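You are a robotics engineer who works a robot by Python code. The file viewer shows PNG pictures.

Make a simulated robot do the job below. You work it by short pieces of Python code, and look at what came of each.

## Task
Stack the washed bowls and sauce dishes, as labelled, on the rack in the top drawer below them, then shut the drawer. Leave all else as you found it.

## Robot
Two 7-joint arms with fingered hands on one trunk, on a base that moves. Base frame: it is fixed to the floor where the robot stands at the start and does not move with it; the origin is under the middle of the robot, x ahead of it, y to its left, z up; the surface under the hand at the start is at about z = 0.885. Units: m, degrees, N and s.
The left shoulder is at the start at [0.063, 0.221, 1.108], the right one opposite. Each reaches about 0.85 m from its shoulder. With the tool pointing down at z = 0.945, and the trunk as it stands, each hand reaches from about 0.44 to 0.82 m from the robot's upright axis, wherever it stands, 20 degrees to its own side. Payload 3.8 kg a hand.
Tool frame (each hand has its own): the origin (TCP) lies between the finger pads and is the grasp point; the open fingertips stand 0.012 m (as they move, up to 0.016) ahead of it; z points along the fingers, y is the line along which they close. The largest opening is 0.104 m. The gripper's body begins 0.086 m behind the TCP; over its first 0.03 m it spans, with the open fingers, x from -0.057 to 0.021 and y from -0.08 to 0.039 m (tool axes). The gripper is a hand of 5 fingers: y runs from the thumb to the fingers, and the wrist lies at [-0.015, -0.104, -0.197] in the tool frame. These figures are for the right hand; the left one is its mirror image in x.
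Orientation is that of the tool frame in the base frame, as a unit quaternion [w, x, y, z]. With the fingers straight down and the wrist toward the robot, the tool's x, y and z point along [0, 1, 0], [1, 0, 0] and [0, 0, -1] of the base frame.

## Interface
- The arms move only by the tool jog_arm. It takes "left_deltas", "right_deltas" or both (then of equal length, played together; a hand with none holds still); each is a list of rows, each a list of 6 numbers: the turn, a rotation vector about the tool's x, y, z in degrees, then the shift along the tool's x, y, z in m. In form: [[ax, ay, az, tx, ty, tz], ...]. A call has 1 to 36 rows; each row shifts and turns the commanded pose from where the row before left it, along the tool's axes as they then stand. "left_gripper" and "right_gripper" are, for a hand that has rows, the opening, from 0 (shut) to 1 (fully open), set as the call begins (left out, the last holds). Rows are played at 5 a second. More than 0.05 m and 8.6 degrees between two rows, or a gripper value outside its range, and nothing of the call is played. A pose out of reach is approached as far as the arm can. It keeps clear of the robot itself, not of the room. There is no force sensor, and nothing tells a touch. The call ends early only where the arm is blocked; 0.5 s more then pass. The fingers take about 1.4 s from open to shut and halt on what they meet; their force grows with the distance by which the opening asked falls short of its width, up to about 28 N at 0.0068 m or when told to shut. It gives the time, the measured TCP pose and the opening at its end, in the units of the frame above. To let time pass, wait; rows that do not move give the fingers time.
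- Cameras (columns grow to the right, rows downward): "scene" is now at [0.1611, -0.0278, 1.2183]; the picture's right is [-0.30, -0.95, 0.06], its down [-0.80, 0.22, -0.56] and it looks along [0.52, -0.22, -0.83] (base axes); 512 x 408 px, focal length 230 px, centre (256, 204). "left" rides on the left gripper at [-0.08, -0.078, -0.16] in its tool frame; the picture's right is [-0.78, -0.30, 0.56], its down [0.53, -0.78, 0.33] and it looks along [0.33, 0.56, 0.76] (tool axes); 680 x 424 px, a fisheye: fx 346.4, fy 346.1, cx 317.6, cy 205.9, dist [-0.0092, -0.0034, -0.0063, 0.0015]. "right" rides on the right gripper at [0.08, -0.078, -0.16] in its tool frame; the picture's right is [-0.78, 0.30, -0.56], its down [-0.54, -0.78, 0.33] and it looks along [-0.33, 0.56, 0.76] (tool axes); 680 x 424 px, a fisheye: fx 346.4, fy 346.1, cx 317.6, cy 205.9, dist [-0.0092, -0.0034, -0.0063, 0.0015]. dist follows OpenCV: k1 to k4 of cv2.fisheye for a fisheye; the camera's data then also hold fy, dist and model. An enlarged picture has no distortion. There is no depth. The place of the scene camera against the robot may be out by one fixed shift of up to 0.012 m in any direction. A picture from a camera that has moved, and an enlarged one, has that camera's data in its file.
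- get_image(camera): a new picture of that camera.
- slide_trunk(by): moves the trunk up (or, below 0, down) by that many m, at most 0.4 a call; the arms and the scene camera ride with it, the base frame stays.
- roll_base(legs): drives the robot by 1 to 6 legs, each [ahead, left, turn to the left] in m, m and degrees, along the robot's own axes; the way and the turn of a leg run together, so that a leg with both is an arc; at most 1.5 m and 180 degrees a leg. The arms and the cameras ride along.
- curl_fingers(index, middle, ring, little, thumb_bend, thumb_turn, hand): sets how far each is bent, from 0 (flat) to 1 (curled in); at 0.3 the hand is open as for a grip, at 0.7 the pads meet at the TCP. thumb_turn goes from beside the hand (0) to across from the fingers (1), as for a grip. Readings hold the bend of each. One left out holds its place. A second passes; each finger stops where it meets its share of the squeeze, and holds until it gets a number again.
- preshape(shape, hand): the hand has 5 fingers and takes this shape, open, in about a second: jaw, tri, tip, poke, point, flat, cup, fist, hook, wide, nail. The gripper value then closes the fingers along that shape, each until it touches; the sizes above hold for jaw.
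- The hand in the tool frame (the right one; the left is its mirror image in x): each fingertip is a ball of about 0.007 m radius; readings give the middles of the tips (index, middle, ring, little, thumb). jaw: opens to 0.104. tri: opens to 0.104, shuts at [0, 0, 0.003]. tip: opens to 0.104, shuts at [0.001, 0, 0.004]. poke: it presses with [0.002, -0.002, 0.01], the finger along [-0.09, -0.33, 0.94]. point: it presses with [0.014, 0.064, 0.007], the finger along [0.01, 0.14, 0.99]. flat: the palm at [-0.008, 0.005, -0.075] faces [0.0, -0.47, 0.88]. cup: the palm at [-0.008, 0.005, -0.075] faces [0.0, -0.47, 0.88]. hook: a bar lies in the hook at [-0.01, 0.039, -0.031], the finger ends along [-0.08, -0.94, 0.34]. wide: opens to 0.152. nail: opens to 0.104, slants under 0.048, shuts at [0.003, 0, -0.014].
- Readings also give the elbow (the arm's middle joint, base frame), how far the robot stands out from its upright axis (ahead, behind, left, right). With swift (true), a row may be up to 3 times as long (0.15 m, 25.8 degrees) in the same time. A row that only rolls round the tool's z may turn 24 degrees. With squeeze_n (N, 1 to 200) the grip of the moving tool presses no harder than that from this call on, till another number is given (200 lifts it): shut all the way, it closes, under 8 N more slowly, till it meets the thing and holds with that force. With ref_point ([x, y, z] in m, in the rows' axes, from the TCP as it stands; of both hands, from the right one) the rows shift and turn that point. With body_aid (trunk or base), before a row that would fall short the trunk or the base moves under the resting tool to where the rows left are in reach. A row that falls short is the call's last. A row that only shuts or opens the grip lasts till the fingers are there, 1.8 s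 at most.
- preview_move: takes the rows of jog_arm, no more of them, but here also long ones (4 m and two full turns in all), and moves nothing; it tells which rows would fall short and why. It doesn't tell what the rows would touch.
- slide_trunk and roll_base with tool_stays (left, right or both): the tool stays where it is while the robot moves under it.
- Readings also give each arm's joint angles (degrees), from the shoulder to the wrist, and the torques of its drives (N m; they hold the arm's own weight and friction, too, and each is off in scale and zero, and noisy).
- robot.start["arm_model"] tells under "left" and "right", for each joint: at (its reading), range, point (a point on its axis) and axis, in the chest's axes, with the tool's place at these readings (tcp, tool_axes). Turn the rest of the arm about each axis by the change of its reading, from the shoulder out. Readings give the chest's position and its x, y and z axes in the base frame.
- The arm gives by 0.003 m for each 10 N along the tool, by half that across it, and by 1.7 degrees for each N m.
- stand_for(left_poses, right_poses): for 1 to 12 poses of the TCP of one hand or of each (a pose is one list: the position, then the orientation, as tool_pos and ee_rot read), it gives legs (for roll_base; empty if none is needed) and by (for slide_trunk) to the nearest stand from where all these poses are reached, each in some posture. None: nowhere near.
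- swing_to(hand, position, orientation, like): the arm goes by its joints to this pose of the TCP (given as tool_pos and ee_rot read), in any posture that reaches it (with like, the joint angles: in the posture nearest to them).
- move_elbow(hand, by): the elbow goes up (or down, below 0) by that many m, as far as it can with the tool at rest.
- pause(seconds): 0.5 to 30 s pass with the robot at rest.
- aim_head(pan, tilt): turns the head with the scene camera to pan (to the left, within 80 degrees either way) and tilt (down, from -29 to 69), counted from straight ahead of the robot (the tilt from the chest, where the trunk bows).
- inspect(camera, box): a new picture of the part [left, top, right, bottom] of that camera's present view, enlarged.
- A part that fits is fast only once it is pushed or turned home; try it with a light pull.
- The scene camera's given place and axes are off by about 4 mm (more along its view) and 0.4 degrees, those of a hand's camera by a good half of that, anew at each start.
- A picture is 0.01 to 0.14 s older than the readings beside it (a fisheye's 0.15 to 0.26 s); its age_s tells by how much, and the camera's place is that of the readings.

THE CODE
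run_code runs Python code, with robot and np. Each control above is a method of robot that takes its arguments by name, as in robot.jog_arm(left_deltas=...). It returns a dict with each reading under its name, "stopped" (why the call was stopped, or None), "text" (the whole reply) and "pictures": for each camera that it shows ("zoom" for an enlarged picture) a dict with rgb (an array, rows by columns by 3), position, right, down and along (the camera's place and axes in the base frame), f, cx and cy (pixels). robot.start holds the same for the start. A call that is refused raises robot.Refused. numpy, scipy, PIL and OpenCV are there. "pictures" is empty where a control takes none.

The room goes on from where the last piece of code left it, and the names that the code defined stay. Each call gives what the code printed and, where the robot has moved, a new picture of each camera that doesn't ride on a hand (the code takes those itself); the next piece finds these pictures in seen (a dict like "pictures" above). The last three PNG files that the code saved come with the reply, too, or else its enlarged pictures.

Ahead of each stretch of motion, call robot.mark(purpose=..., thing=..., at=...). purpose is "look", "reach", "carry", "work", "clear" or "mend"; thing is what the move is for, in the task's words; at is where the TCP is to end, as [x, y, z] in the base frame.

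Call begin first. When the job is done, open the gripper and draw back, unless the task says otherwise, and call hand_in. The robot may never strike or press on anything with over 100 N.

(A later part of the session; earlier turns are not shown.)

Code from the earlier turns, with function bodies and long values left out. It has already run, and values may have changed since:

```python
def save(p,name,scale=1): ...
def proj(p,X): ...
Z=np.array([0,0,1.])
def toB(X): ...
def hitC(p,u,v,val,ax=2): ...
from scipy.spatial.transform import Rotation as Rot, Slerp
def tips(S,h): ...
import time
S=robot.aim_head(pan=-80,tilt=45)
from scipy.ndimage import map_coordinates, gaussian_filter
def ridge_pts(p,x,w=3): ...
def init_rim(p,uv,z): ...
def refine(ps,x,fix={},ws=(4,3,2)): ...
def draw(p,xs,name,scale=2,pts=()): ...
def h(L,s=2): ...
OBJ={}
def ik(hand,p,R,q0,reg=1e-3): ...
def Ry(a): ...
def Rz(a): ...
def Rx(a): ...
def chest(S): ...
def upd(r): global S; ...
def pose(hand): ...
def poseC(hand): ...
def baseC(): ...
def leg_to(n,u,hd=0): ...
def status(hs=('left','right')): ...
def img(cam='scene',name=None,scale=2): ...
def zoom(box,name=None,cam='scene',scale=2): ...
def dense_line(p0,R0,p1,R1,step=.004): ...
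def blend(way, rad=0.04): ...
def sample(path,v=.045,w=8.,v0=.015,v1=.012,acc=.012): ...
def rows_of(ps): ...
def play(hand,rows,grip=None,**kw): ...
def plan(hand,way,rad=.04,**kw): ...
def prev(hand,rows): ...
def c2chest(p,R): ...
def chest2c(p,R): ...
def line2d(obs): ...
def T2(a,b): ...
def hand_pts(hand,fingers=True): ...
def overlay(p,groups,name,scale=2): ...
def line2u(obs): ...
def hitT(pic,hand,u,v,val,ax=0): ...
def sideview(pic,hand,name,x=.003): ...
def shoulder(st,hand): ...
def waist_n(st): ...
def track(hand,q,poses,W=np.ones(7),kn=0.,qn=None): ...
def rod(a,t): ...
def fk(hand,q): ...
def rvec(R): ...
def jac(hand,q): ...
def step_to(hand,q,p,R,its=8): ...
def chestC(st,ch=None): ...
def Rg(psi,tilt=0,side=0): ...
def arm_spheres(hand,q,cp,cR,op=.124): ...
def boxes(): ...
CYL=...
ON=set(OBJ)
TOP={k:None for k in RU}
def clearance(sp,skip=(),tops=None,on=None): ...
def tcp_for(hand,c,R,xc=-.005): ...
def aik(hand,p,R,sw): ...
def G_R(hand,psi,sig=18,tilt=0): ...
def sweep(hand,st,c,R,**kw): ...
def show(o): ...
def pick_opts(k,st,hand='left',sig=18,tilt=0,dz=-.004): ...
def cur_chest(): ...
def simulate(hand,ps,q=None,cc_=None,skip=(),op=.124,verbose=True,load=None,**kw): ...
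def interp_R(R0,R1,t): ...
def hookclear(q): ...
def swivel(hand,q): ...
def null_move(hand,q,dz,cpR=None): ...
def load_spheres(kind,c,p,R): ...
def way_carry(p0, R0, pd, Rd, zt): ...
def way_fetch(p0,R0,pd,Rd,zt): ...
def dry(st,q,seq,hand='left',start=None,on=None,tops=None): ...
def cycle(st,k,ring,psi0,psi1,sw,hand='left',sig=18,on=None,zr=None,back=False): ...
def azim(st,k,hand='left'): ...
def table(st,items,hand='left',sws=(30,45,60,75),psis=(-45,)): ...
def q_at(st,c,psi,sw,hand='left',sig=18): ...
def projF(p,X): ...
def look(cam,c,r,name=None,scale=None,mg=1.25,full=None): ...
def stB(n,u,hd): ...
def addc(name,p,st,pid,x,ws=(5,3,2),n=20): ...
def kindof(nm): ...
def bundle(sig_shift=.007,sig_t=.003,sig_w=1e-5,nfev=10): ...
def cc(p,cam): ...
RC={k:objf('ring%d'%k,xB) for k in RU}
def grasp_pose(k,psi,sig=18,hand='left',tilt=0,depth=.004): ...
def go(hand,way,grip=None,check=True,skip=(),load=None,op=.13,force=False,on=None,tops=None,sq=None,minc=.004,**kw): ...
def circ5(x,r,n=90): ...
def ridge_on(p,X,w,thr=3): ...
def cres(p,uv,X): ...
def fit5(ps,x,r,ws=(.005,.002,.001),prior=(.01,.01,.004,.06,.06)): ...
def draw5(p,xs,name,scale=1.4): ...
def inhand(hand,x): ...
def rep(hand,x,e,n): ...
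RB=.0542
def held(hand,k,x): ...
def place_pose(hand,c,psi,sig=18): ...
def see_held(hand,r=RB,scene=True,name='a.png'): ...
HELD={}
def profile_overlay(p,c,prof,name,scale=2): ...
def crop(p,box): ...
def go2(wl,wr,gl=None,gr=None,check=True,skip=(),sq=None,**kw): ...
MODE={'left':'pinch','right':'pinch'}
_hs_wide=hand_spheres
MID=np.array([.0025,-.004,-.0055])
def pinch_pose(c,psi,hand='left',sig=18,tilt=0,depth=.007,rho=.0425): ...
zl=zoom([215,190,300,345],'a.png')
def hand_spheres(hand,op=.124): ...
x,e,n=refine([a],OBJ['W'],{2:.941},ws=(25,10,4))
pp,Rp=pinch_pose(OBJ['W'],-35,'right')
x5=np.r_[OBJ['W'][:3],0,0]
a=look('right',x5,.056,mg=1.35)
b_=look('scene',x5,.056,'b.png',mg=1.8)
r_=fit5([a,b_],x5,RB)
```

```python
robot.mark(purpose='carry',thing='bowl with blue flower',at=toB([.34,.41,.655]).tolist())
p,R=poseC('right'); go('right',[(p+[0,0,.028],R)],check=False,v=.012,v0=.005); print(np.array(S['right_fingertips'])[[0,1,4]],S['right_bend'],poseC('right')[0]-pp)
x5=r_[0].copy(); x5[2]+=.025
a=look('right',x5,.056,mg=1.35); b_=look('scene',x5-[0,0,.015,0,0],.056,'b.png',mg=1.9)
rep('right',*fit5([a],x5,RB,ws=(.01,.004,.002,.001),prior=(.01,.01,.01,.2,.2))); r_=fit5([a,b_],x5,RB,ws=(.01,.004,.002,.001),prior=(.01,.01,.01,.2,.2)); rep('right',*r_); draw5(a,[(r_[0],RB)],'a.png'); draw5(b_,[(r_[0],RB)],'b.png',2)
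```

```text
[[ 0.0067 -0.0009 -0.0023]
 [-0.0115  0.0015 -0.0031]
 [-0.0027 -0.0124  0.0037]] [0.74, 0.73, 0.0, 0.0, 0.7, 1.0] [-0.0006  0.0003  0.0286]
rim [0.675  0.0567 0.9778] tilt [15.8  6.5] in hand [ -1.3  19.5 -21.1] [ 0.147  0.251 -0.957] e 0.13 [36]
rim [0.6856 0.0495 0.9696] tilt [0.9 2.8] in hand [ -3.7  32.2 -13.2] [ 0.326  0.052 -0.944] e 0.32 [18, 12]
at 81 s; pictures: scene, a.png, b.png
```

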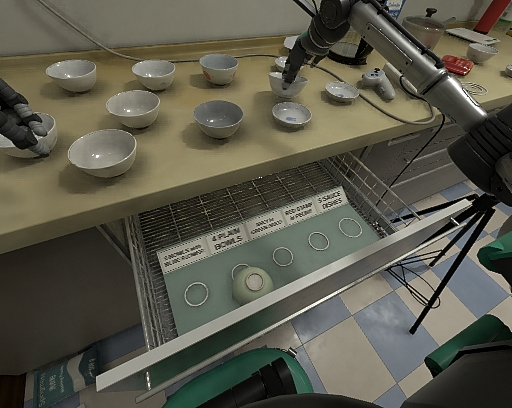

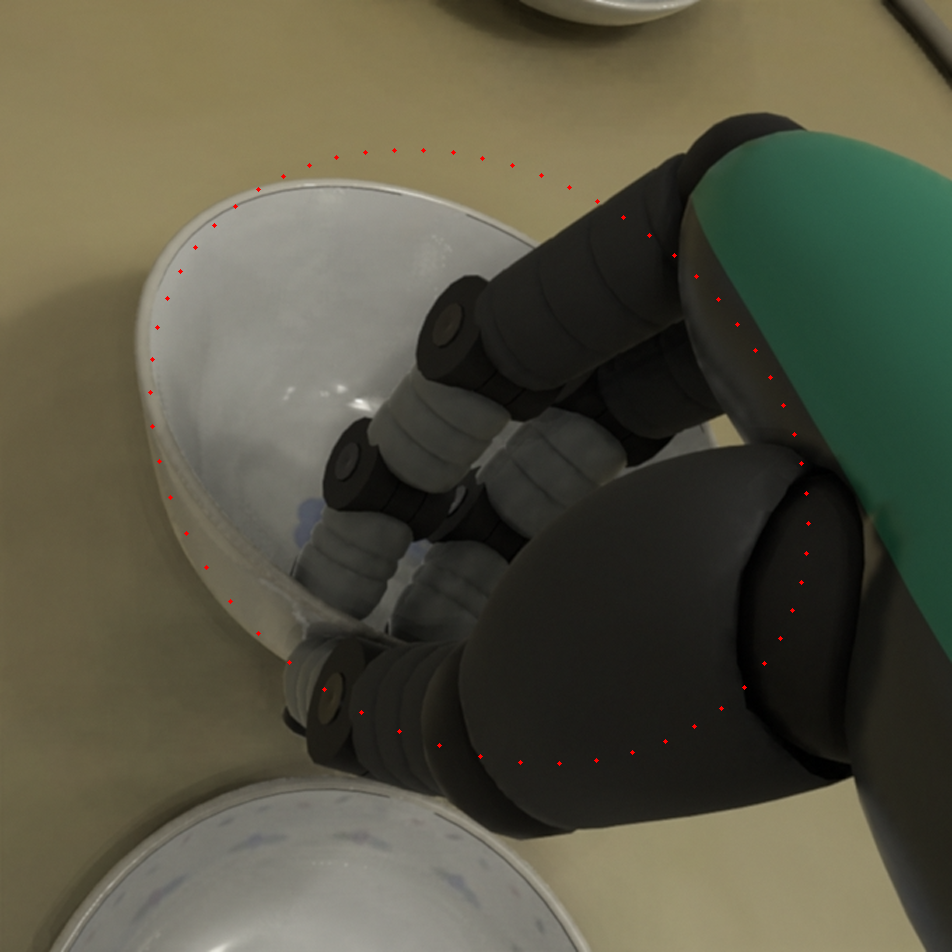

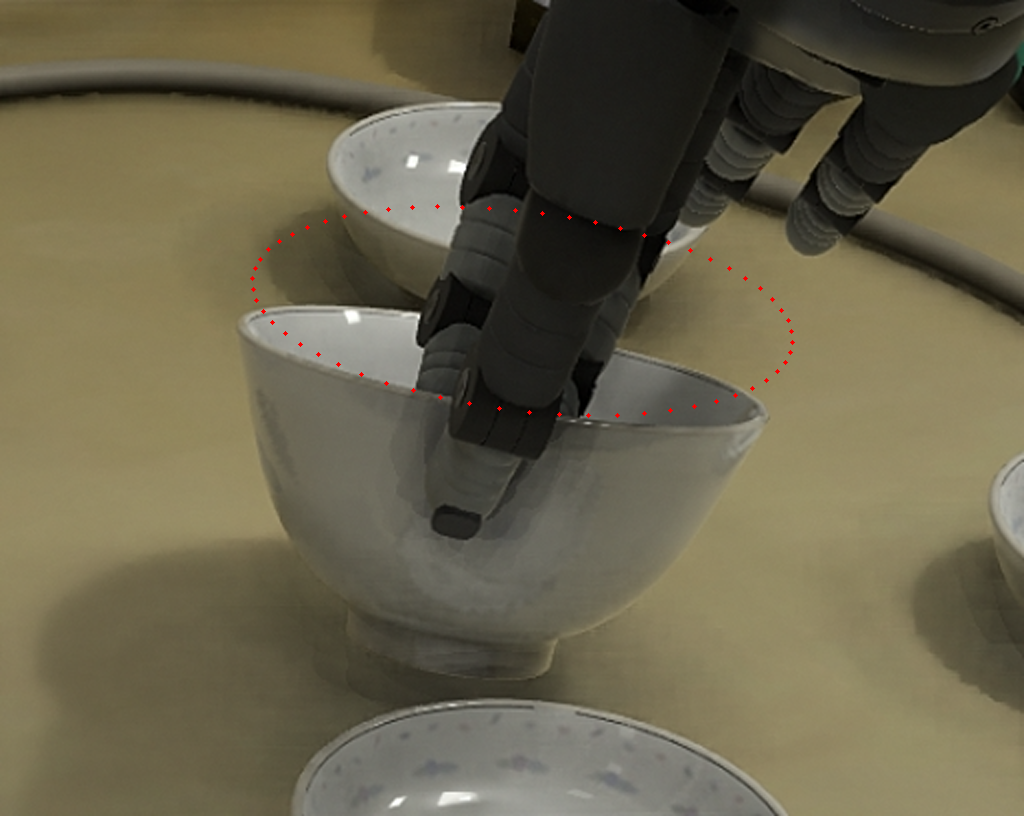

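```python
def rot5(x,piv,axis,deg):
    Rr=rod(np.asarray(axis)/np.linalg.norm(axis),np.radians(deg)); nr=Rr@Rot.from_rotvec([x[3],x[4],0]).apply(Z); c=piv+Rr@(x[:3]-piv)
    ax=np.cross(Z,nr); s=np.linalg.norm(ax); w=ax/(s+1e-12)*np.arctan2(s,nr[2]); return np.r_[c,w[:2]]
def ridge_score(p,X):
    g=p.get('g')
    if g is None: g=p['g']=gaussian_filter(np.asarray(p['rgb'],float).mean(2),1.)
    return len(ridge_on(p,X,max(2,p['f']*.001/np.linalg.norm(X.mean(0)-p['position']))))
def fit_held(hand,ps,x0,r=RB,angs=range(-10,41,4)):
    p,R=poseC(hand); piv=p+R@np.array([0,-.006,0]); d=x0[:3]-piv; nr=Rot.from_rotvec([x0[3],x0[4],0]).apply(Z); ax=np.cross(nr,d); best=None
    for a in angs:
        try: x,e,n=fit5(ps,rot5(x0,piv,ax,a),r,ws=(.003,.0015,.001),prior=(.004,.004,.004,.08,.08))
        except Exception as ex: continue
        X=circ5(x,r,180); sc=0
        for pic in ps:
            s_=pic['f']/np.linalg.norm(toB(x[:3])-pic['position']); uv=ridge_on(pic,circ5(x,r),max(2,.001*s_))
            if len(uv): sc+=(abs(cres(pic,uv,X))/s_<.0004).sum()
        if best is None or sc>best[0]: best=(sc,x,e,n)
    return best[1:]
def droop(hand,x):
    p,R=poseC(hand); y=R[:,1].copy(); y[2]=0; y/=np.linalg.norm(y); nr=Rot.from_rotvec([x[3],x[4],0]).apply(Z)
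    return 'droop %.1f side %.1f'%(np.degrees(np.arcsin(nr@y)),np.degrees(np.arcsin(nr@np.cross(Z,y))))
t0=time.time(); r_=fit_held('right',[a,b_],x5); rep('right',*r_); print(droop('right',r_[0]),time.time()-t0); draw5(a,[(r_[0],RB)],'a.png'); draw5(b_,[(r_[0],RB)],'b.png',2)
x=r_[0]; Rt=Rot.from_rotvec([x[3],x[4],0]).as_matrix(); print('lowest foot',min((x[:3]+Rt@np.array([.022*np.cos(t),.022*np.sin(t),-.056]))[2] for t in np.linspace(0,6.3,40)))
```

```text
rim [0.6936 0.0461 0.9538] tilt [10.8 11.9] in hand [-6.9 40.7  2.4] [ 0.265  0.278 -0.923] e 0.20 [32, 44]
droop 15.9 side -2.0 6.035252332687378
lowest foot 0.8938859544714978
at 81 s; pictures: a.png, b.png
```

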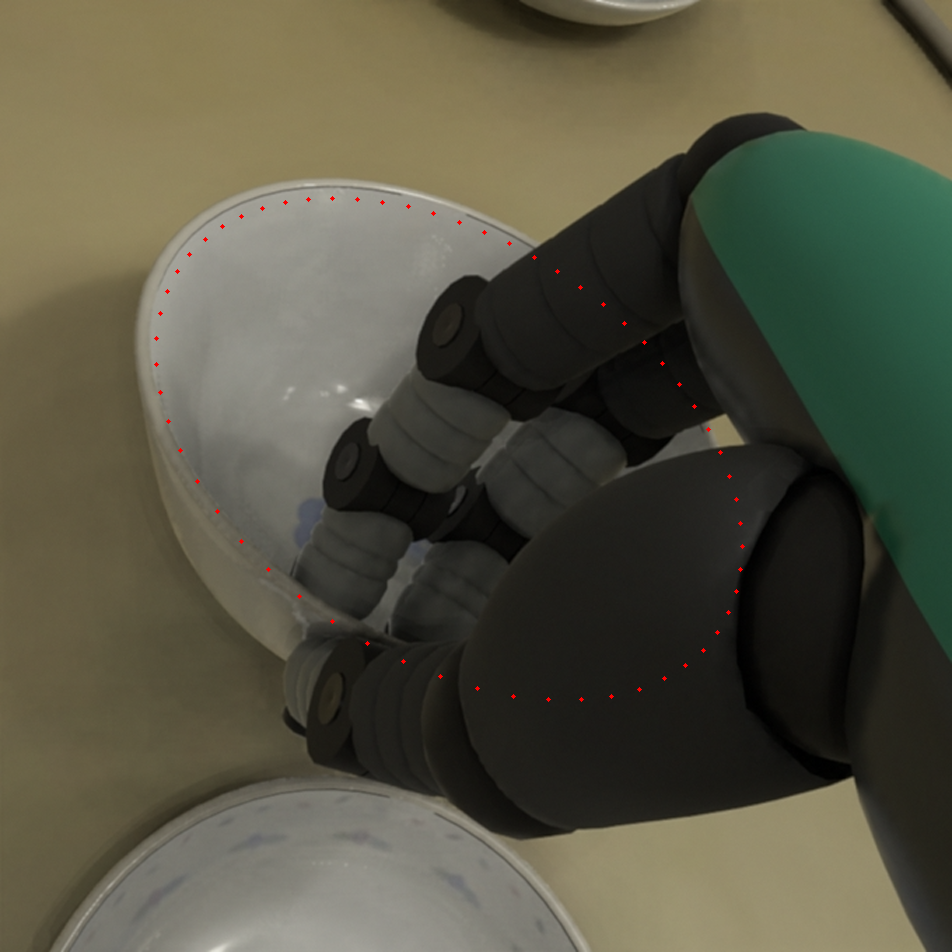

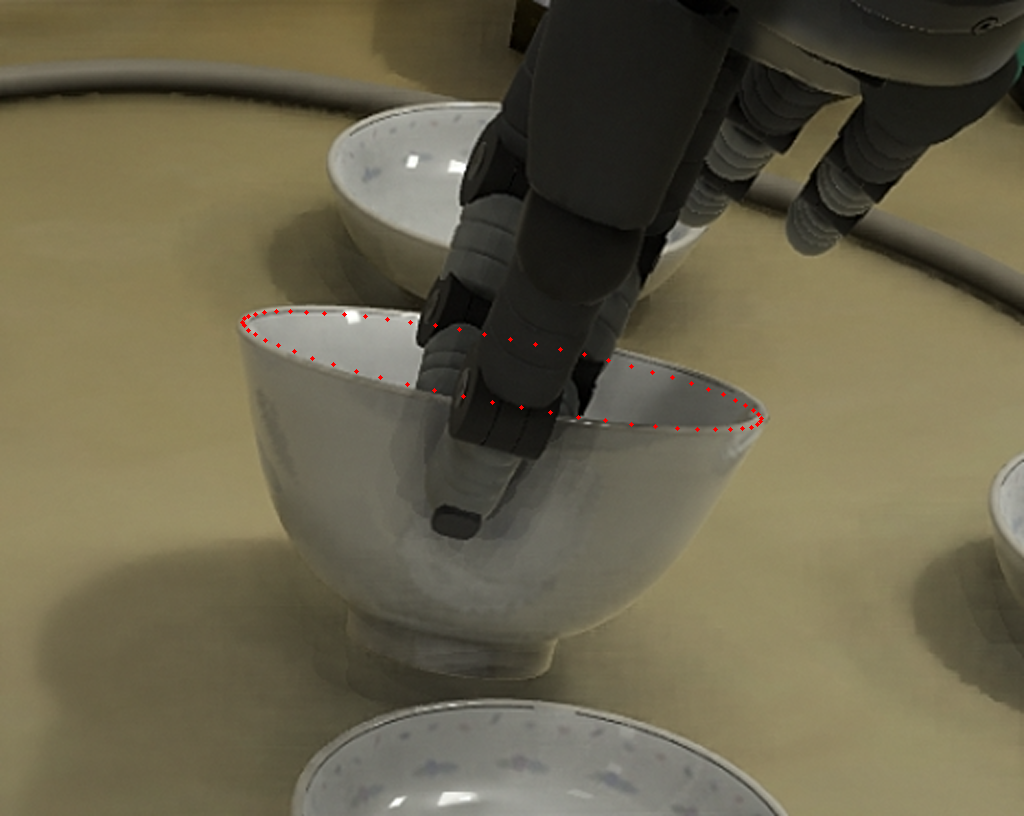

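```python
def measure(hand,x0,r=RB,scene=True,angs=range(-12,25,4),names=('a.png','b.png')):
    a=look(hand,x0,r+.002,mg=1.45); ps=[a]
    res=fit_held(hand,[a],x0,r,angs); rep(hand,*res); print('   hand cam:',droop(hand,res[0]))
    if names: draw5(a,[(res[0],r)],names[0])
    if scene:
        b_=look('scene',x0-[0,0,.012,0,0],r+.002,mg=1.8)
        if b_ is not None:
            try:
                r2_=fit5([b_],res[0],r,ws=(.004,.002,.001),prior=(.002,.002,.002,.08,.08)); rep(hand,*r2_); print('   scene:',droop(hand,r2_[0]))
                if names: draw5(b_,[(r2_[0],r)],names[1],2)
            except Exception as ex: save(b_,names[1],2)
    return res[0]
xh=measure('right',r_[0],angs=range(-8,9,4),names=None,scene=True)
upd(robot.curl_fingers(index=.78,middle=.79,hand='right')); print(np.array(S['right_fingertips'])[[0,1,4]],S['right_bend'])
xh=measure('right',xh,angs=range(-24,9,4))
```

```text
rim [0.697  0.047  0.9537] tilt [ 9.2 11.5] in hand [-4.4 42.9  3.4] [ 0.285  0.257 -0.923] e 0.06 [44]
   hand cam: droop 14.7 side -0.9
rim [0.6989 0.0424 0.9525] tilt [ 9.3 11.8] in hand [-7.3 47.2  3.7] [ 0.286  0.262 -0.922] e 0.14 [51]
   scene: droop 15.0 side -0.8
[[ 0.006  -0.0002 -0.0029]
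 [-0.0102 -0.0001 -0.0044]
 [-0.0012 -0.0121  0.0041]] [0.74, 0.74, 0.0, 0.0, 0.71, 1.0]
rim [0.6949 0.0446 0.9551] tilt [ 8.6 11.8] in hand [-7.1 42.4  1. ] [ 0.297  0.255 -0.92 ] e 0.08 [44]
   hand cam: droop 14.6 side -0.2
rim [0.6916 0.0432 0.9558] tilt [ 8.8 12. ] in hand [-9.7 40.5 -0.5] [ 0.296  0.261 -0.919] e 0.16 [55]
   scene: droop 14.9 side -0.3
at 82 s; pictures: scene, a.png, b.png
```

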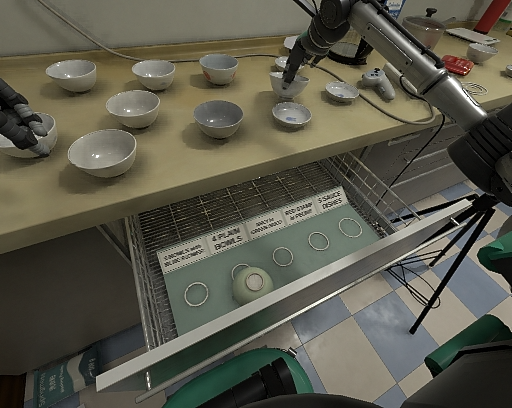

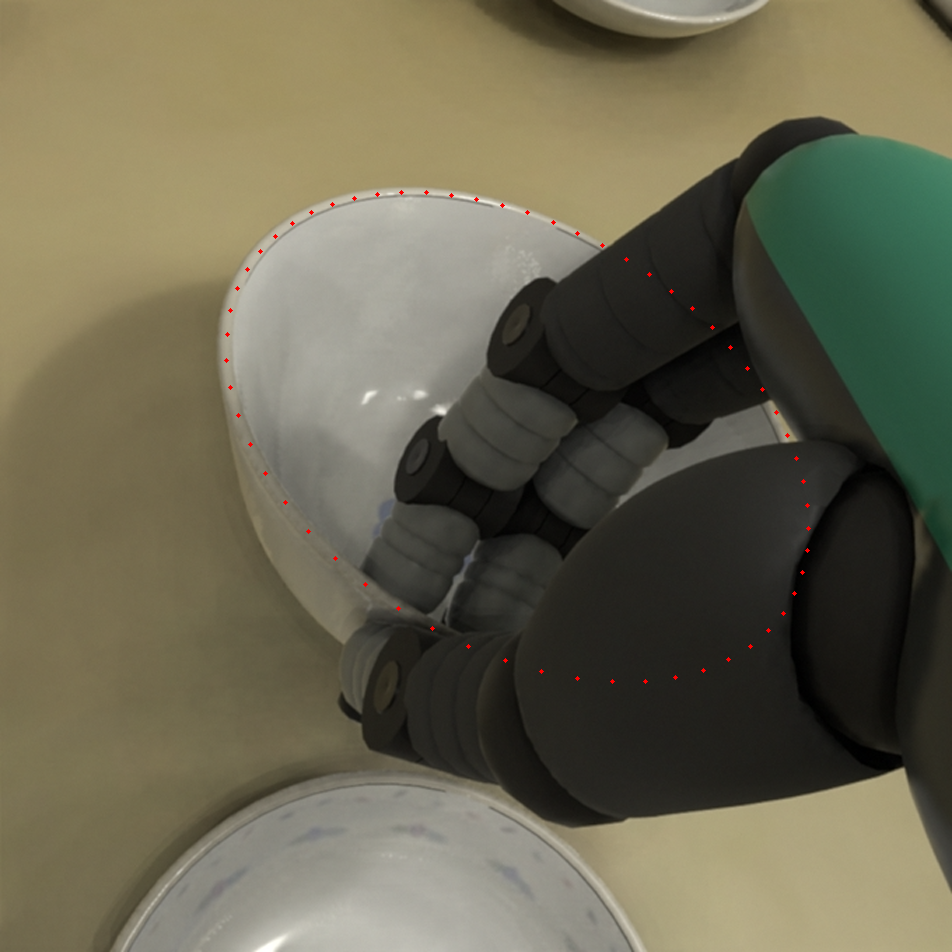

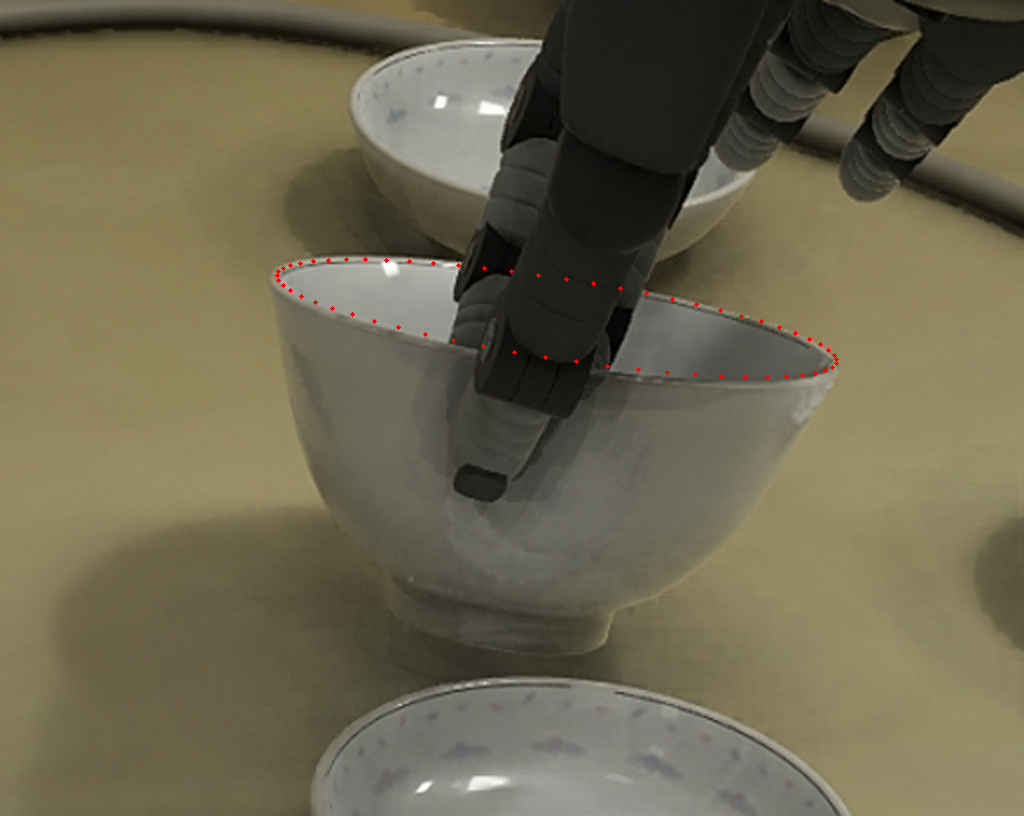

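```python
tq1=np.array(S['right_joint torques'])
robot.mark(purpose='mend',thing='bowl with blue flower: grip anew so it hangs level',at=toB(pp).tolist())
go('right',[(pp+[0,0,.001],Rp)],check=False,v=.012,v1=.004)
upd(robot.curl_fingers(thumb_bend=.53,hand='right'))
tq0=np.array(S['right_joint torques']); P,R,J,_=jac('right',np.array(S['right_joint angles'])); cp,cR=cur_chest(); jz=(cR@J[:3])[2]; print('dtorque',tq1-tq0,'Jz',jz,'W',jz@(tq1-tq0)/(jz@jz))
print(np.array(S['right_fingertips'])[[0,1,4]],S['right_bend'])
a=look('right',OBJ['W'],.056,mg=1.4); x,e,n=fit5([a],np.r_[OBJ['W'][:3],0,0],RB,ws=(.008,.003,.001),prior=(.01,.01,.002,.01,.01)); rep('right',x,e,n); draw5(a,[(x,RB)],'a.png'); look('scene',x,.056,'b.png',mg=1.8)
```

```text
dtorque [ 0.82  0.13  0.44  0.22 -0.18  0.27  0.  ] Jz [ 0.6148  0.0686  0.4317  0.1513 -0.0355  0.1202  0.0197] W 1.2748346541914806
[[ 0.0052 -0.0008 -0.0034]
 [-0.0102 -0.0003 -0.0048]
 [-0.0014 -0.0373  0.0036]] [0.74, 0.74, 0.0, 0.0, 0.44, 1.0]
rim [0.6886 0.0468 0.943 ] tilt [0.6 0.1] in hand [ -3.8  37.1 -13.3] [ 0.302  0.01  -0.953] e 0.06 [49]
at 84 s; pictures: scene, a.png, b.png
```

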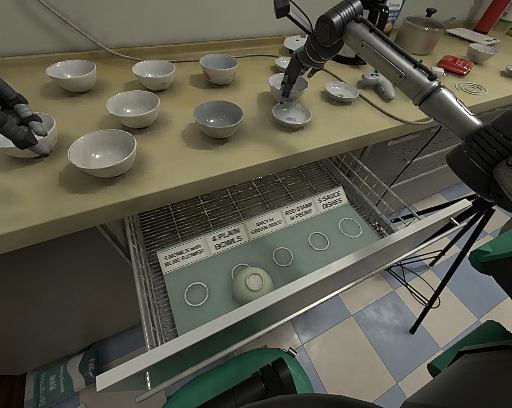

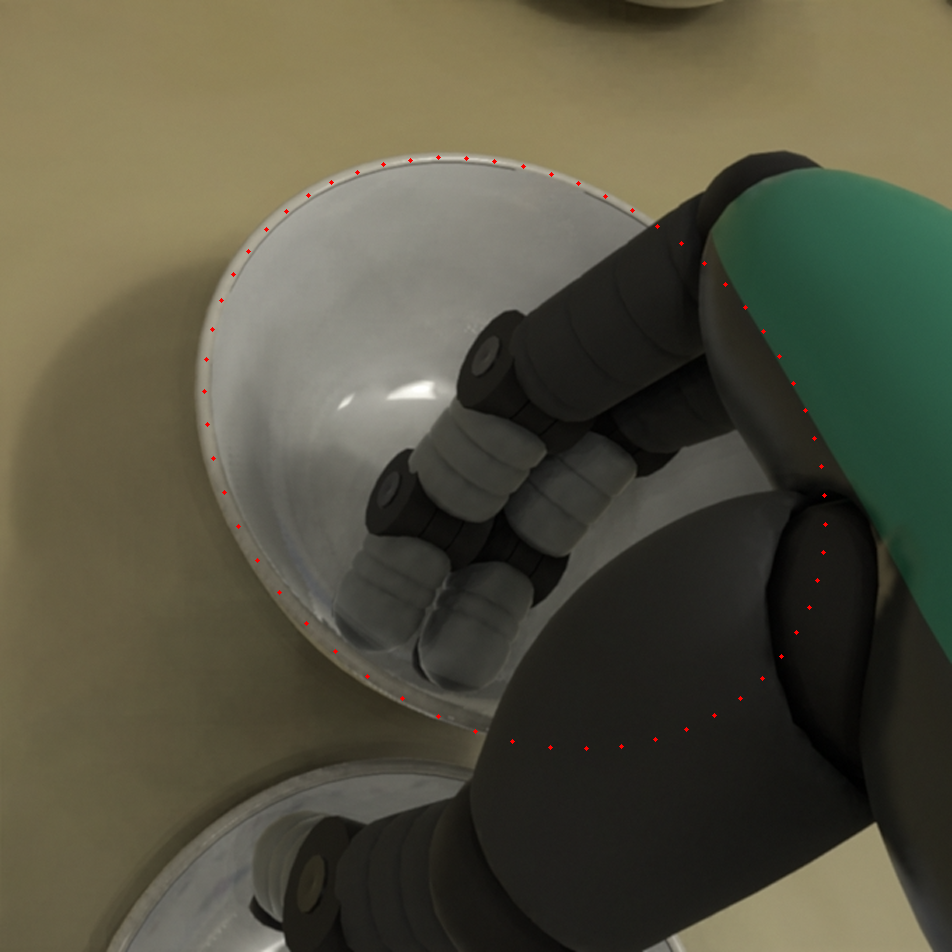

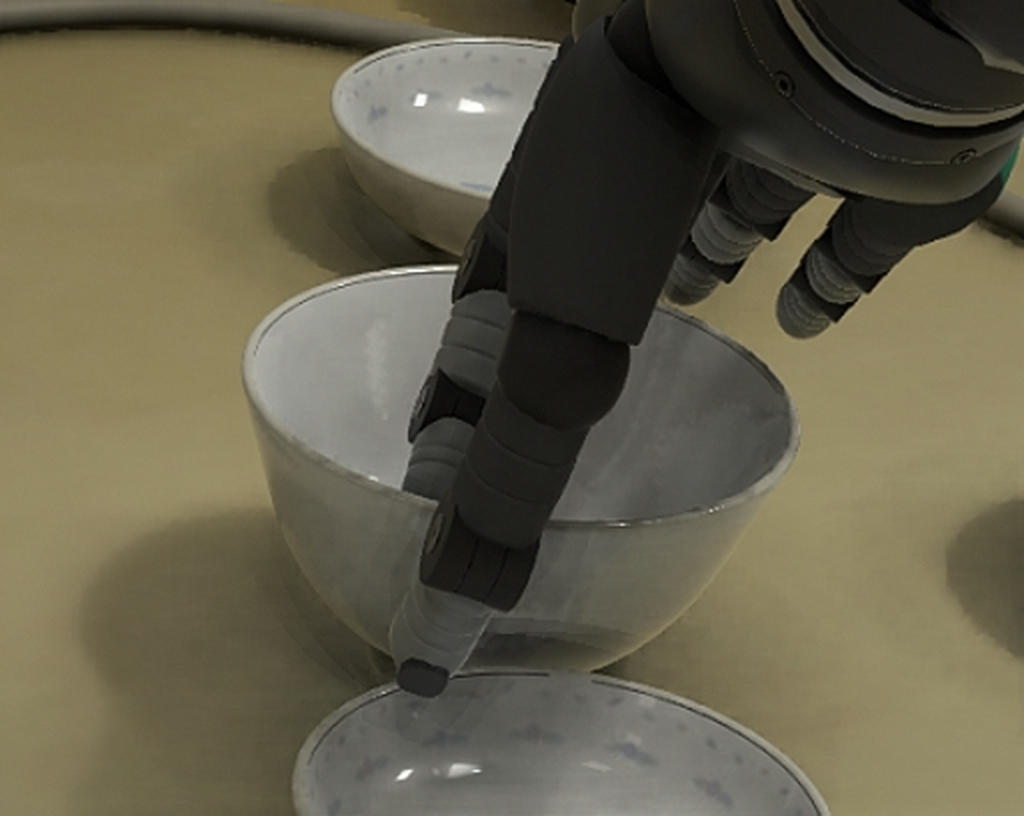

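```python
import inspect as _insp
status()
print(MID)
print(OBJ)
```

```text
t 84.2 base [-0.0044  0.4599 -1.1589] chest [0.0179 0.4626 1.116 ] stopped None
left [0.5252 0.5669 1.0103] y [ 0.99  0.11 -0.01] z [ 0.03 -0.31 -0.95] open 0.0199 q [63.8, 37.2, -31.7, 119.4, 47.7, -100.0, 62.3] elb [0.276 0.84  0.982]
right [0.6628 0.0746 0.9314] y [ 0.82 -0.58  0.  ] z [ 0.18  0.25 -0.95] open 0.0223 q [73.8, 55.7, -49.7, 81.4, 51.8, -68.7, 59.4] elb [0.22  0.008 1.04 ]
[ 0.0025 -0.004  -0.0055]
{'W': array([0.6935, 0.0485, 0.941 , 0.0545]), 'dA': array([0.5967, 0.085 , 0.912 , 0.0497]), 'fu': array([0.8566, 0.1846, 0.9458, 0.0547]), 'L1': array([0.5623, 0.9965, 0.941 , 0.0545]), 'dL': array([0.5666, 0.8444, 0.912 , 0.0497]), 'F': array([0.5651, 0.5114, 0.941 , 0.0545]), 'W2': array([0.7262, 0.7893, 0.941 , 0.0545]), 'Bf': array([0.6737, 0.6435, 0.941 , 0.0545]), 'G': array([0.8826, 0.7713, 0.9405, 0.0545]), 'Red': array([0.9584, 0.9481, 0.9458, 0.0547]), 'Wb': array([0.9208, 0.559 , 0.941 , 0.0545]), 'Wm': array([0.7063, 0.4407, 0.941 , 0.0545]), 'Bf2': array([0.8723, 0.3655, 0.941 , 0.0545]), 'Grey': array([0.6065, 0.2775, 0.941 , 0.0545]), 'dB': array([ 0.8739, -0.0742,  0.912 ,  0.0497]), 'dC': array([ 0.6578, -0.1303,  0.912 ,  0.0497]), 'Rb': array([ 0.7172, -0.9195,  0.943 ,  0.0539]), 'dR': array([ 0.5697, -0.9722,  0.911 ,  0.0497])}
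at 84 s; pictures: none, as the robot has not moved
```

```python
print(CYL); print(ON); print(TOP); print(RC); print(HELD)
img('scene','s.png',2); img('right','r.png',1)
```

```text
{'wine': (0.7075, 1.088, 0.035, 1.2), 'green': (0.76, 0.98, 0.045, 1.22), 'oil': (1.02, 1.117, 0.04, 1.2), 'kettle': (0.948, -0.393, 0.1, 1.25), 'tea': (0.985, -0.222, 0.08, 0.95), 'pad': (0.655, -0.29, 0.07, 0.94), 'strip': (0.62, -0.41, 0.08, 0.95), 'pole': (0.23, -0.54, 0.04, 2.0), 'noodles': (0.675, -0.72, 0.075, 0.93), 'pot': (0.92, -0.78, 0.11, 1.02), 'Ginv': (0.314, 0.305, 0.04, 0.655)}
{'dB', 'Bf', 'W2', 'Bf2', 'Red', 'dL', 'L1', 'dC', 'Rb', 'F', 'Grey', 'dR', 'Wb', 'Wm', 'dA', 'fu'}
{1: None, 2: None, 3: None, 4: None, 5: None}
{1: array([0.3632, 0.4456, 0.6094, 0.028 ]), 2: array([0.3628, 0.3172, 0.6094, 0.028 ]), 3: array([0.3626, 0.1887, 0.6094, 0.028 ]), 4: array([0.3632, 0.0601, 0.6094, 0.0296]), 5: array([ 0.3626, -0.0668,  0.6094,  0.0353])}
{}
at 84 s; pictures: s.png, r.png
```

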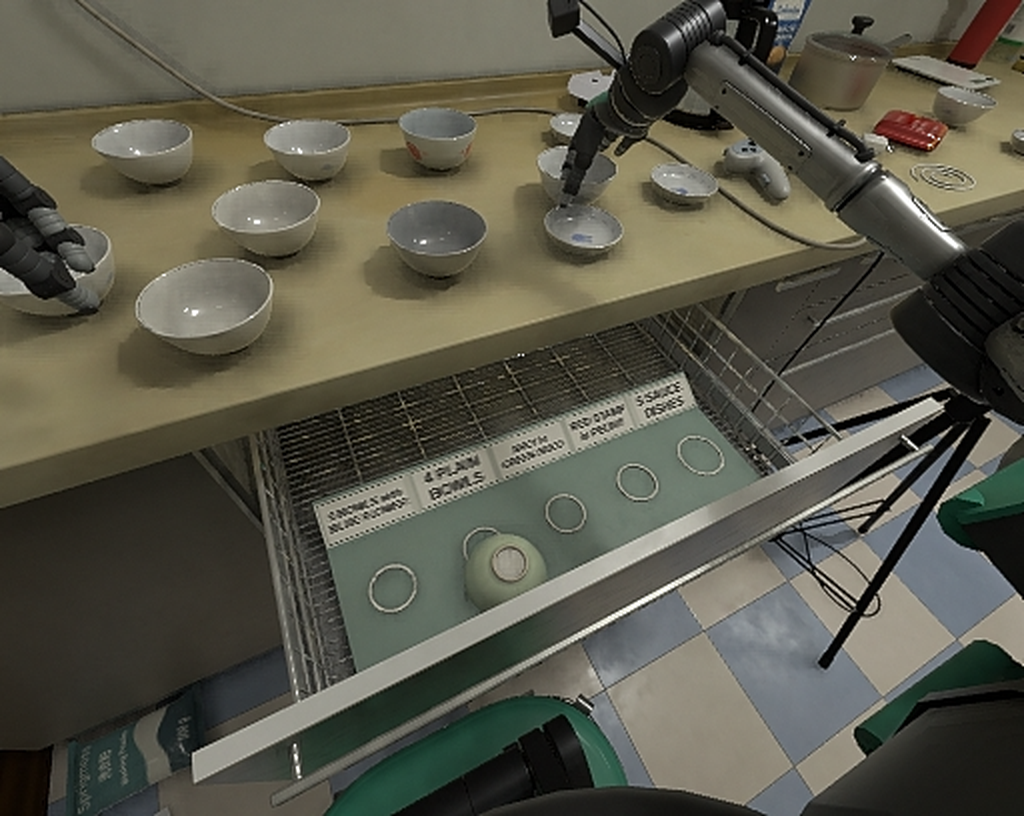

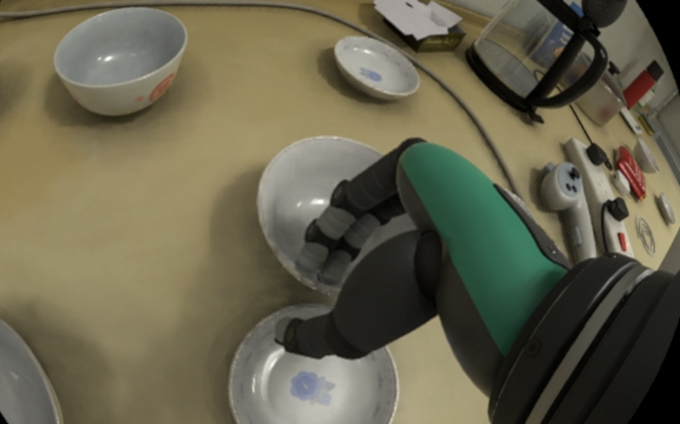

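```python
a=look('right',np.r_[0.6886,0.0468,0.941],.056,mg=1.4)
x,e,n=refine([a],np.r_[0.6886,0.0468,0.941,.0542],{2:.941},(8,4,2)); print(x,e,n)
draw(a,[x],'a.png',1.3)
OBJ['W']=np.r_[x[:3],.0545]
MID=np.array([0.0025,-0.0078,-0.0107])
pp,Rp=pinch_pose(OBJ['W'],-35,'right',depth=.006)
print(pp,poseC('right')[0])
th=pp+Rp@np.array([-.001,-.03,.0035]); print('thumb',th)
```

```text
[0.6895 0.0457 0.941  0.0548] 0.5458555722920395 [52]
[0.6643 0.0703 0.9256] [0.6628 0.0746 0.9314]
thumb [0.6398 0.0876 0.922 ]
at 84 s; pictures: a.png
```

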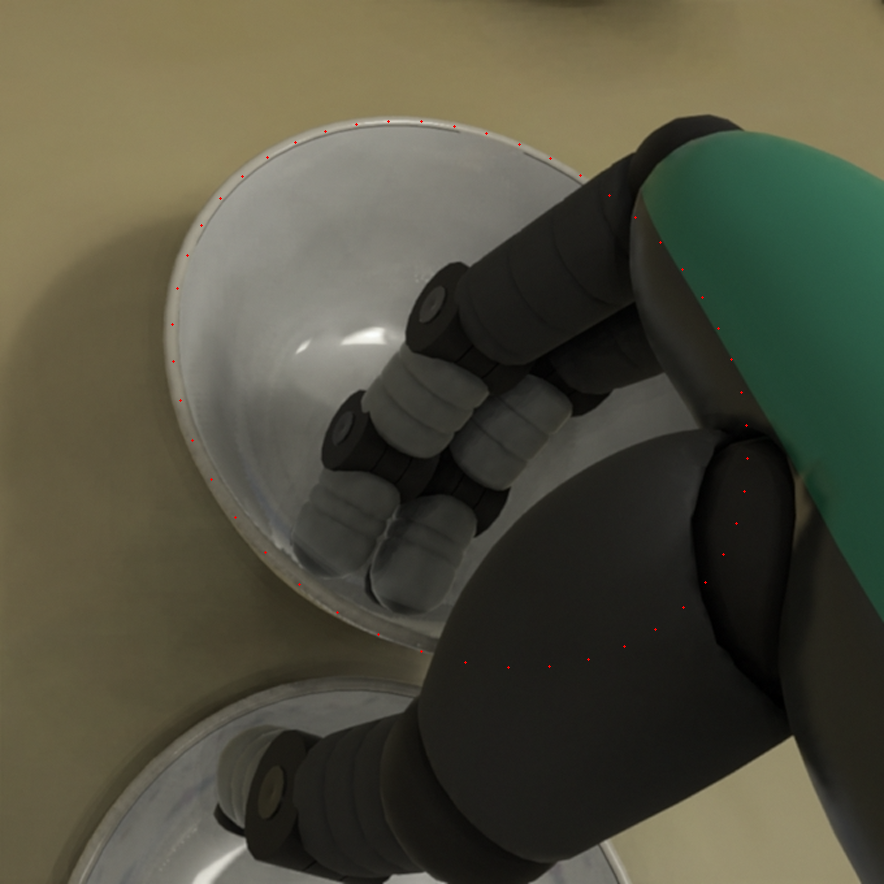

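```python
pp,Rp=pinch_pose(OBJ['W'],-35,'right',depth=.0055)
robot.mark(purpose='reach',thing='bowl with blue flower',at=list(map(float,toB(pp))))
play('right',rows_of([poseC('right'),(pp,Rp)]))
upd(robot.curl_fingers(hand='right',index=.775,middle=.785,thumb_bend=.8))
print(S['time'],S['right_bend'],S['right_fingertips'])
a=look('right',OBJ['W'][:3],.056,'a.png',mg=1.4)
```

```text
86.1 [0.75, 0.77, 0.0, 0.0, 0.7, 1.0] [[0.0046, -0.0039, -0.005], [-0.0097, -0.0049, -0.0111], [-0.0321, 0.0976, -0.0234], [-0.0534, 0.0754, -0.0358], [-0.0015, -0.0154, 0.0053]]
at 86 s; pictures: scene, a.png
```

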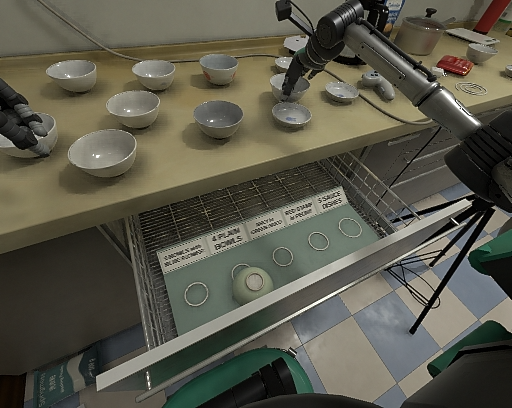

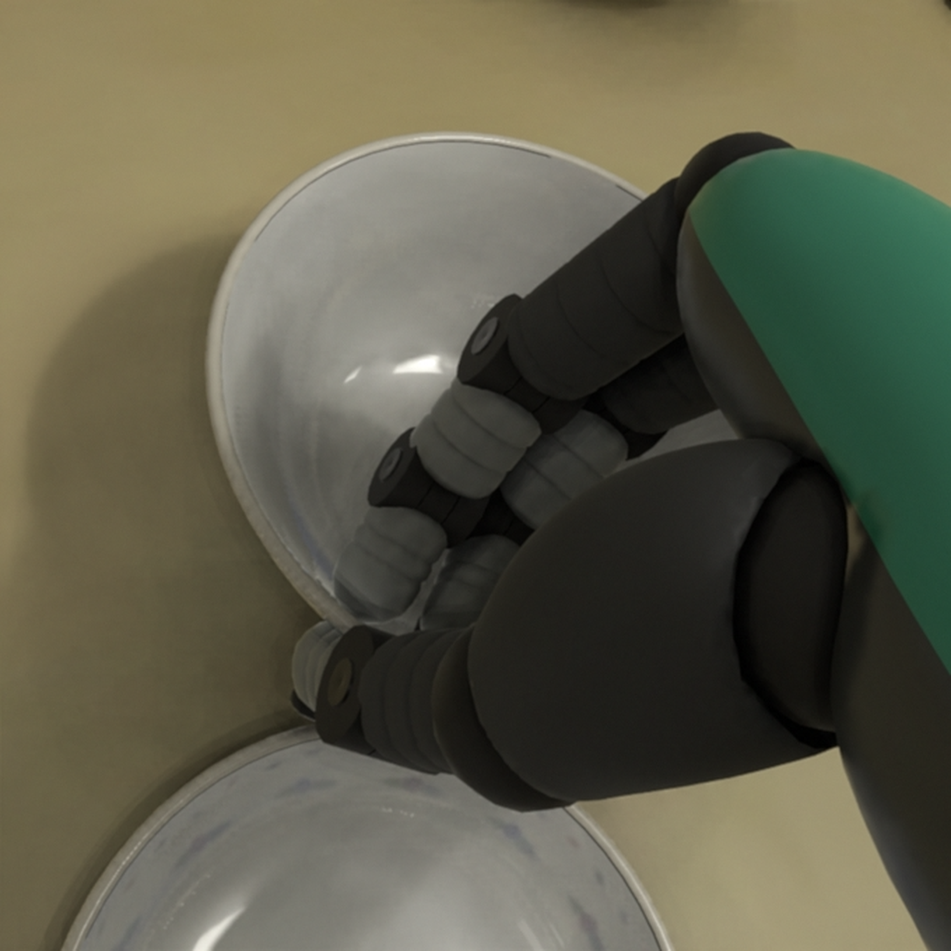

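```python
x0=np.r_[OBJ['W'][:3],0,0]
x1=measure('right',x0,angs=range(-8,9,4),names=None,scene=False)
p0,R0=poseC('right')
robot.mark(purpose='carry',thing='bowl with blue flower',at=list(map(float,toB(RC[1][:3]+[0,0,.05]))))
play('right',rows_of([(p0+[0,0,d],R0) for d in (0,.006,.018,.035,.05)]))
print(S['time'],S['right_bend'],S['right_fingertips'])
x=measure('right',x1+[0,0,.05,0,0])
```

```text
numpy/_core/fromnumeric.py:3860: RuntimeWarning: Mean of empty slice.
  return _methods._mean(a, axis=axis, dtype=dtype,
numpy/_core/_methods.py:144: RuntimeWarning: invalid value encountered in scalar divide
  ret = ret.dtype.type(ret / rcount)
rim [0.6859 0.0429 0.9457] tilt [1.2 0.3] in hand [ -4.6  32.2 -21. ] [ 0.295  0.014 -0.955] e 0.06 [42]
   hand cam: droop 1.0 side -0.8
87.3 [0.75, 0.77, 0.0, 0.0, 0.71, 1.0] [[0.0046, -0.0034, -0.0047], [-0.0097, -0.0049, -0.0111], [-0.0321, 0.0976, -0.0234], [-0.0534, 0.0754, -0.0358], [-0.0015, -0.0154, 0.0053]]
rim [0.6914 0.0383 0.9859] tilt [5.4 6.5] in hand [ -5.9  39.1 -12.8] [ 0.294  0.143 -0.945] e 0.06 [43]
   hand cam: droop 8.4 side -0.8
rim [0.6863 0.0394 0.9853] tilt [5.2 1.5] in hand [ -8.   34.4 -12.9] [ 0.251  0.07  -0.965] e 0.29 [21]
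   scene: droop 4.2 side -3.5
at 87 s; pictures: scene, a.png, b.png
```

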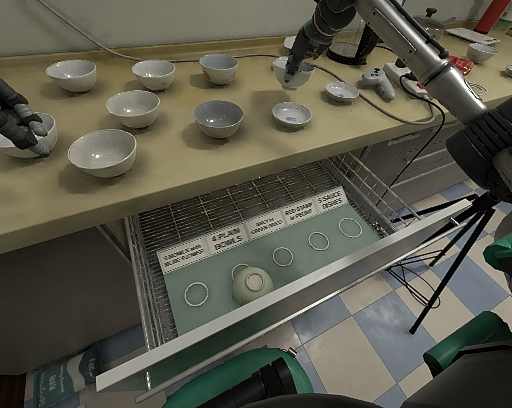

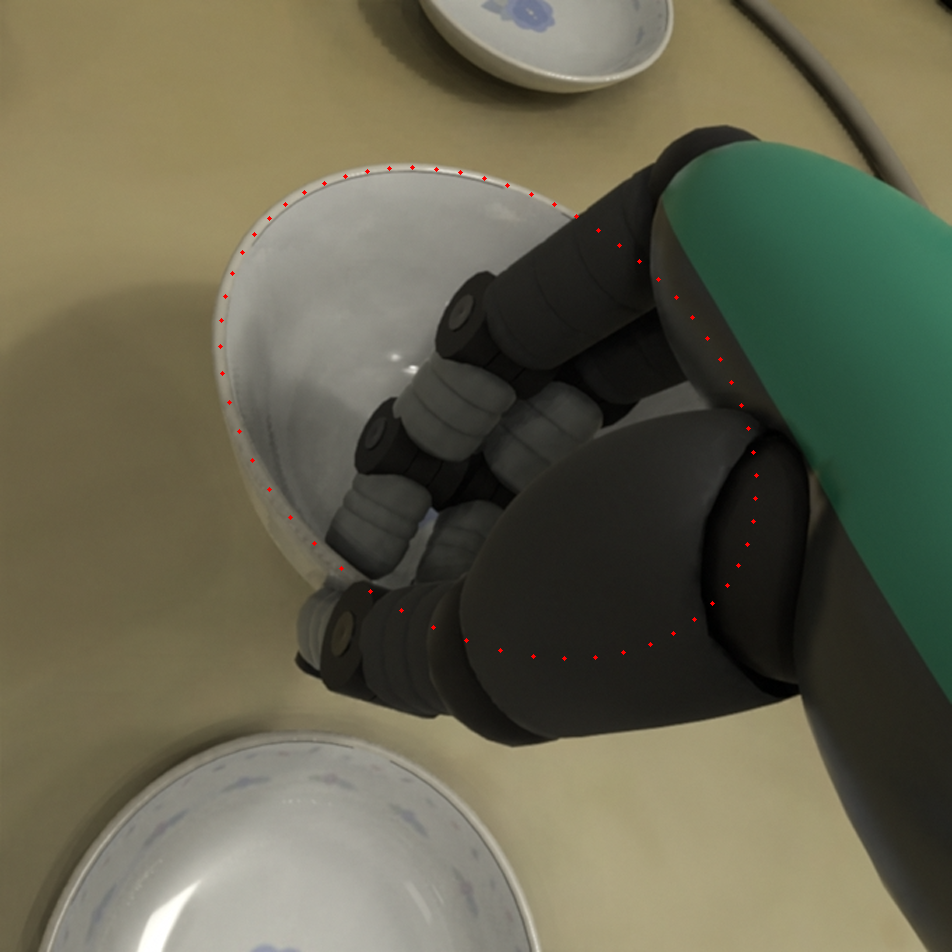

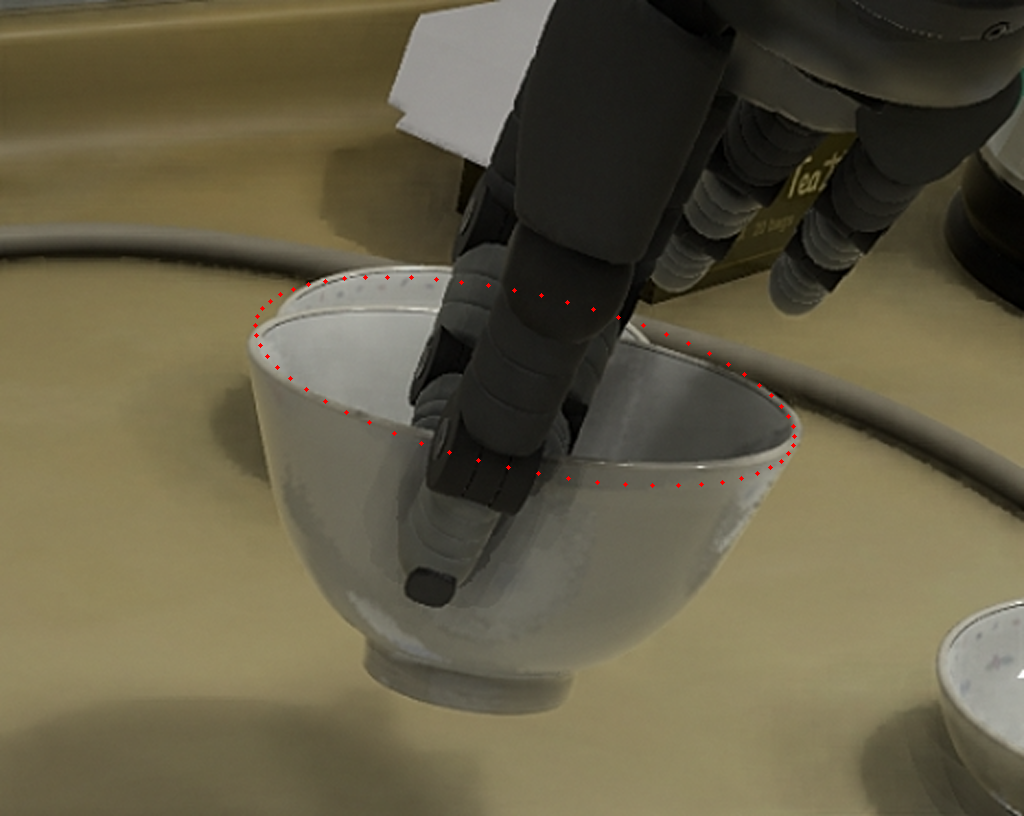

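```python
a=look('right',x[:3],.056,mg=1.45); b=look('scene',x[:3]-[0,0,.012],.056,mg=1.8)
best=[]
for ang in (0,3,6):
    p,R=poseC('right'); piv=p+R@np.array([0,-.006,0]); nr=Rot.from_rotvec([x[3],x[4],0]).apply(Z); ax=np.cross(nr,x[:3]-piv)
    xx=rot5(x,piv,ax,ang)
    for ps in ([a],[b],[a,b]):
        r=fit5(ps,xx,RB,ws=(.003,.0015,.001),prior=(.006,.006,.006,.15,.15)); print(ang,len(ps),droop('right',r[0]),end=' '); rep('right',*r)
        if len(ps)==2: best.append(r)
r=min(best,key=lambda r:r[1]); draw5(a,[(r[0],RB)],'a.png'); draw5(b,[(r[0],RB)],'b.png',2)
```

```text
0 1 droop 8.1 side -0.7 rim [0.6922 0.0379 0.9845] tilt [5.2 6.2] in hand [ -6.2  40.1 -11.5] [ 0.295  0.138 -0.946] e 0.08 [43]
0 1 droop 5.0 side -3.8 rim [0.6762 0.0465 0.9899] tilt [6.  1.9] in hand [ -6.6  22.  -17.2] [ 0.244  0.084 -0.966] e 0.35 [30]
0 2 droop 7.8 side -1.2 rim [0.6925 0.0377 0.9837] tilt [5.4 5.7] in hand [ -6.5  40.4 -10.7] [ 0.287  0.133 -0.949] e 0.12 [43, 20]
3 1 droop 7.9 side -0.7 rim [0.6925 0.0377 0.9839] tilt [5.1 6.1] in hand [ -6.4  40.5 -11. ] [ 0.296  0.135 -0.946] e 0.07 [43]
3 1 droop 7.8 side -1.5 rim [0.6885 0.0373 0.9838] tilt [5.7 5.6] in hand [ -9.   37.3 -11.6] [ 0.282  0.134 -0.95 ] e 0.19 [59]
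3 2 droop 7.3 side 0.1 rim [0.6948 0.0366 0.9808] tilt [4.1 6. ] in hand [-7.  42.9 -7.8] [ 0.309  0.124 -0.943] e 0.14 [42, 24]
6 1 droop 8.7 side -4.1 rim [0.6966 0.036  0.9733] tilt [8.4 4.8] in hand [-8.8 44.8 -0.5] [ 0.237  0.149 -0.96 ] e 0.18 [34]
6 1 droop 9.5 side -1.3 rim [0.7017 0.0272 0.9762] tilt [6.5 7.1] in hand [-12.1  54.   -4.7] [ 0.284  0.163 -0.945] e 0.23 [54]
6 2 droop 10.8 side -2.3 rim [0.6923 0.038  0.9808] tilt [8.1 7.6] in hand [-7.3 40.1 -7.9] [ 0.265  0.186 -0.946] e 0.26 [36, 29]
at 87 s; pictures: a.png, b.png
```

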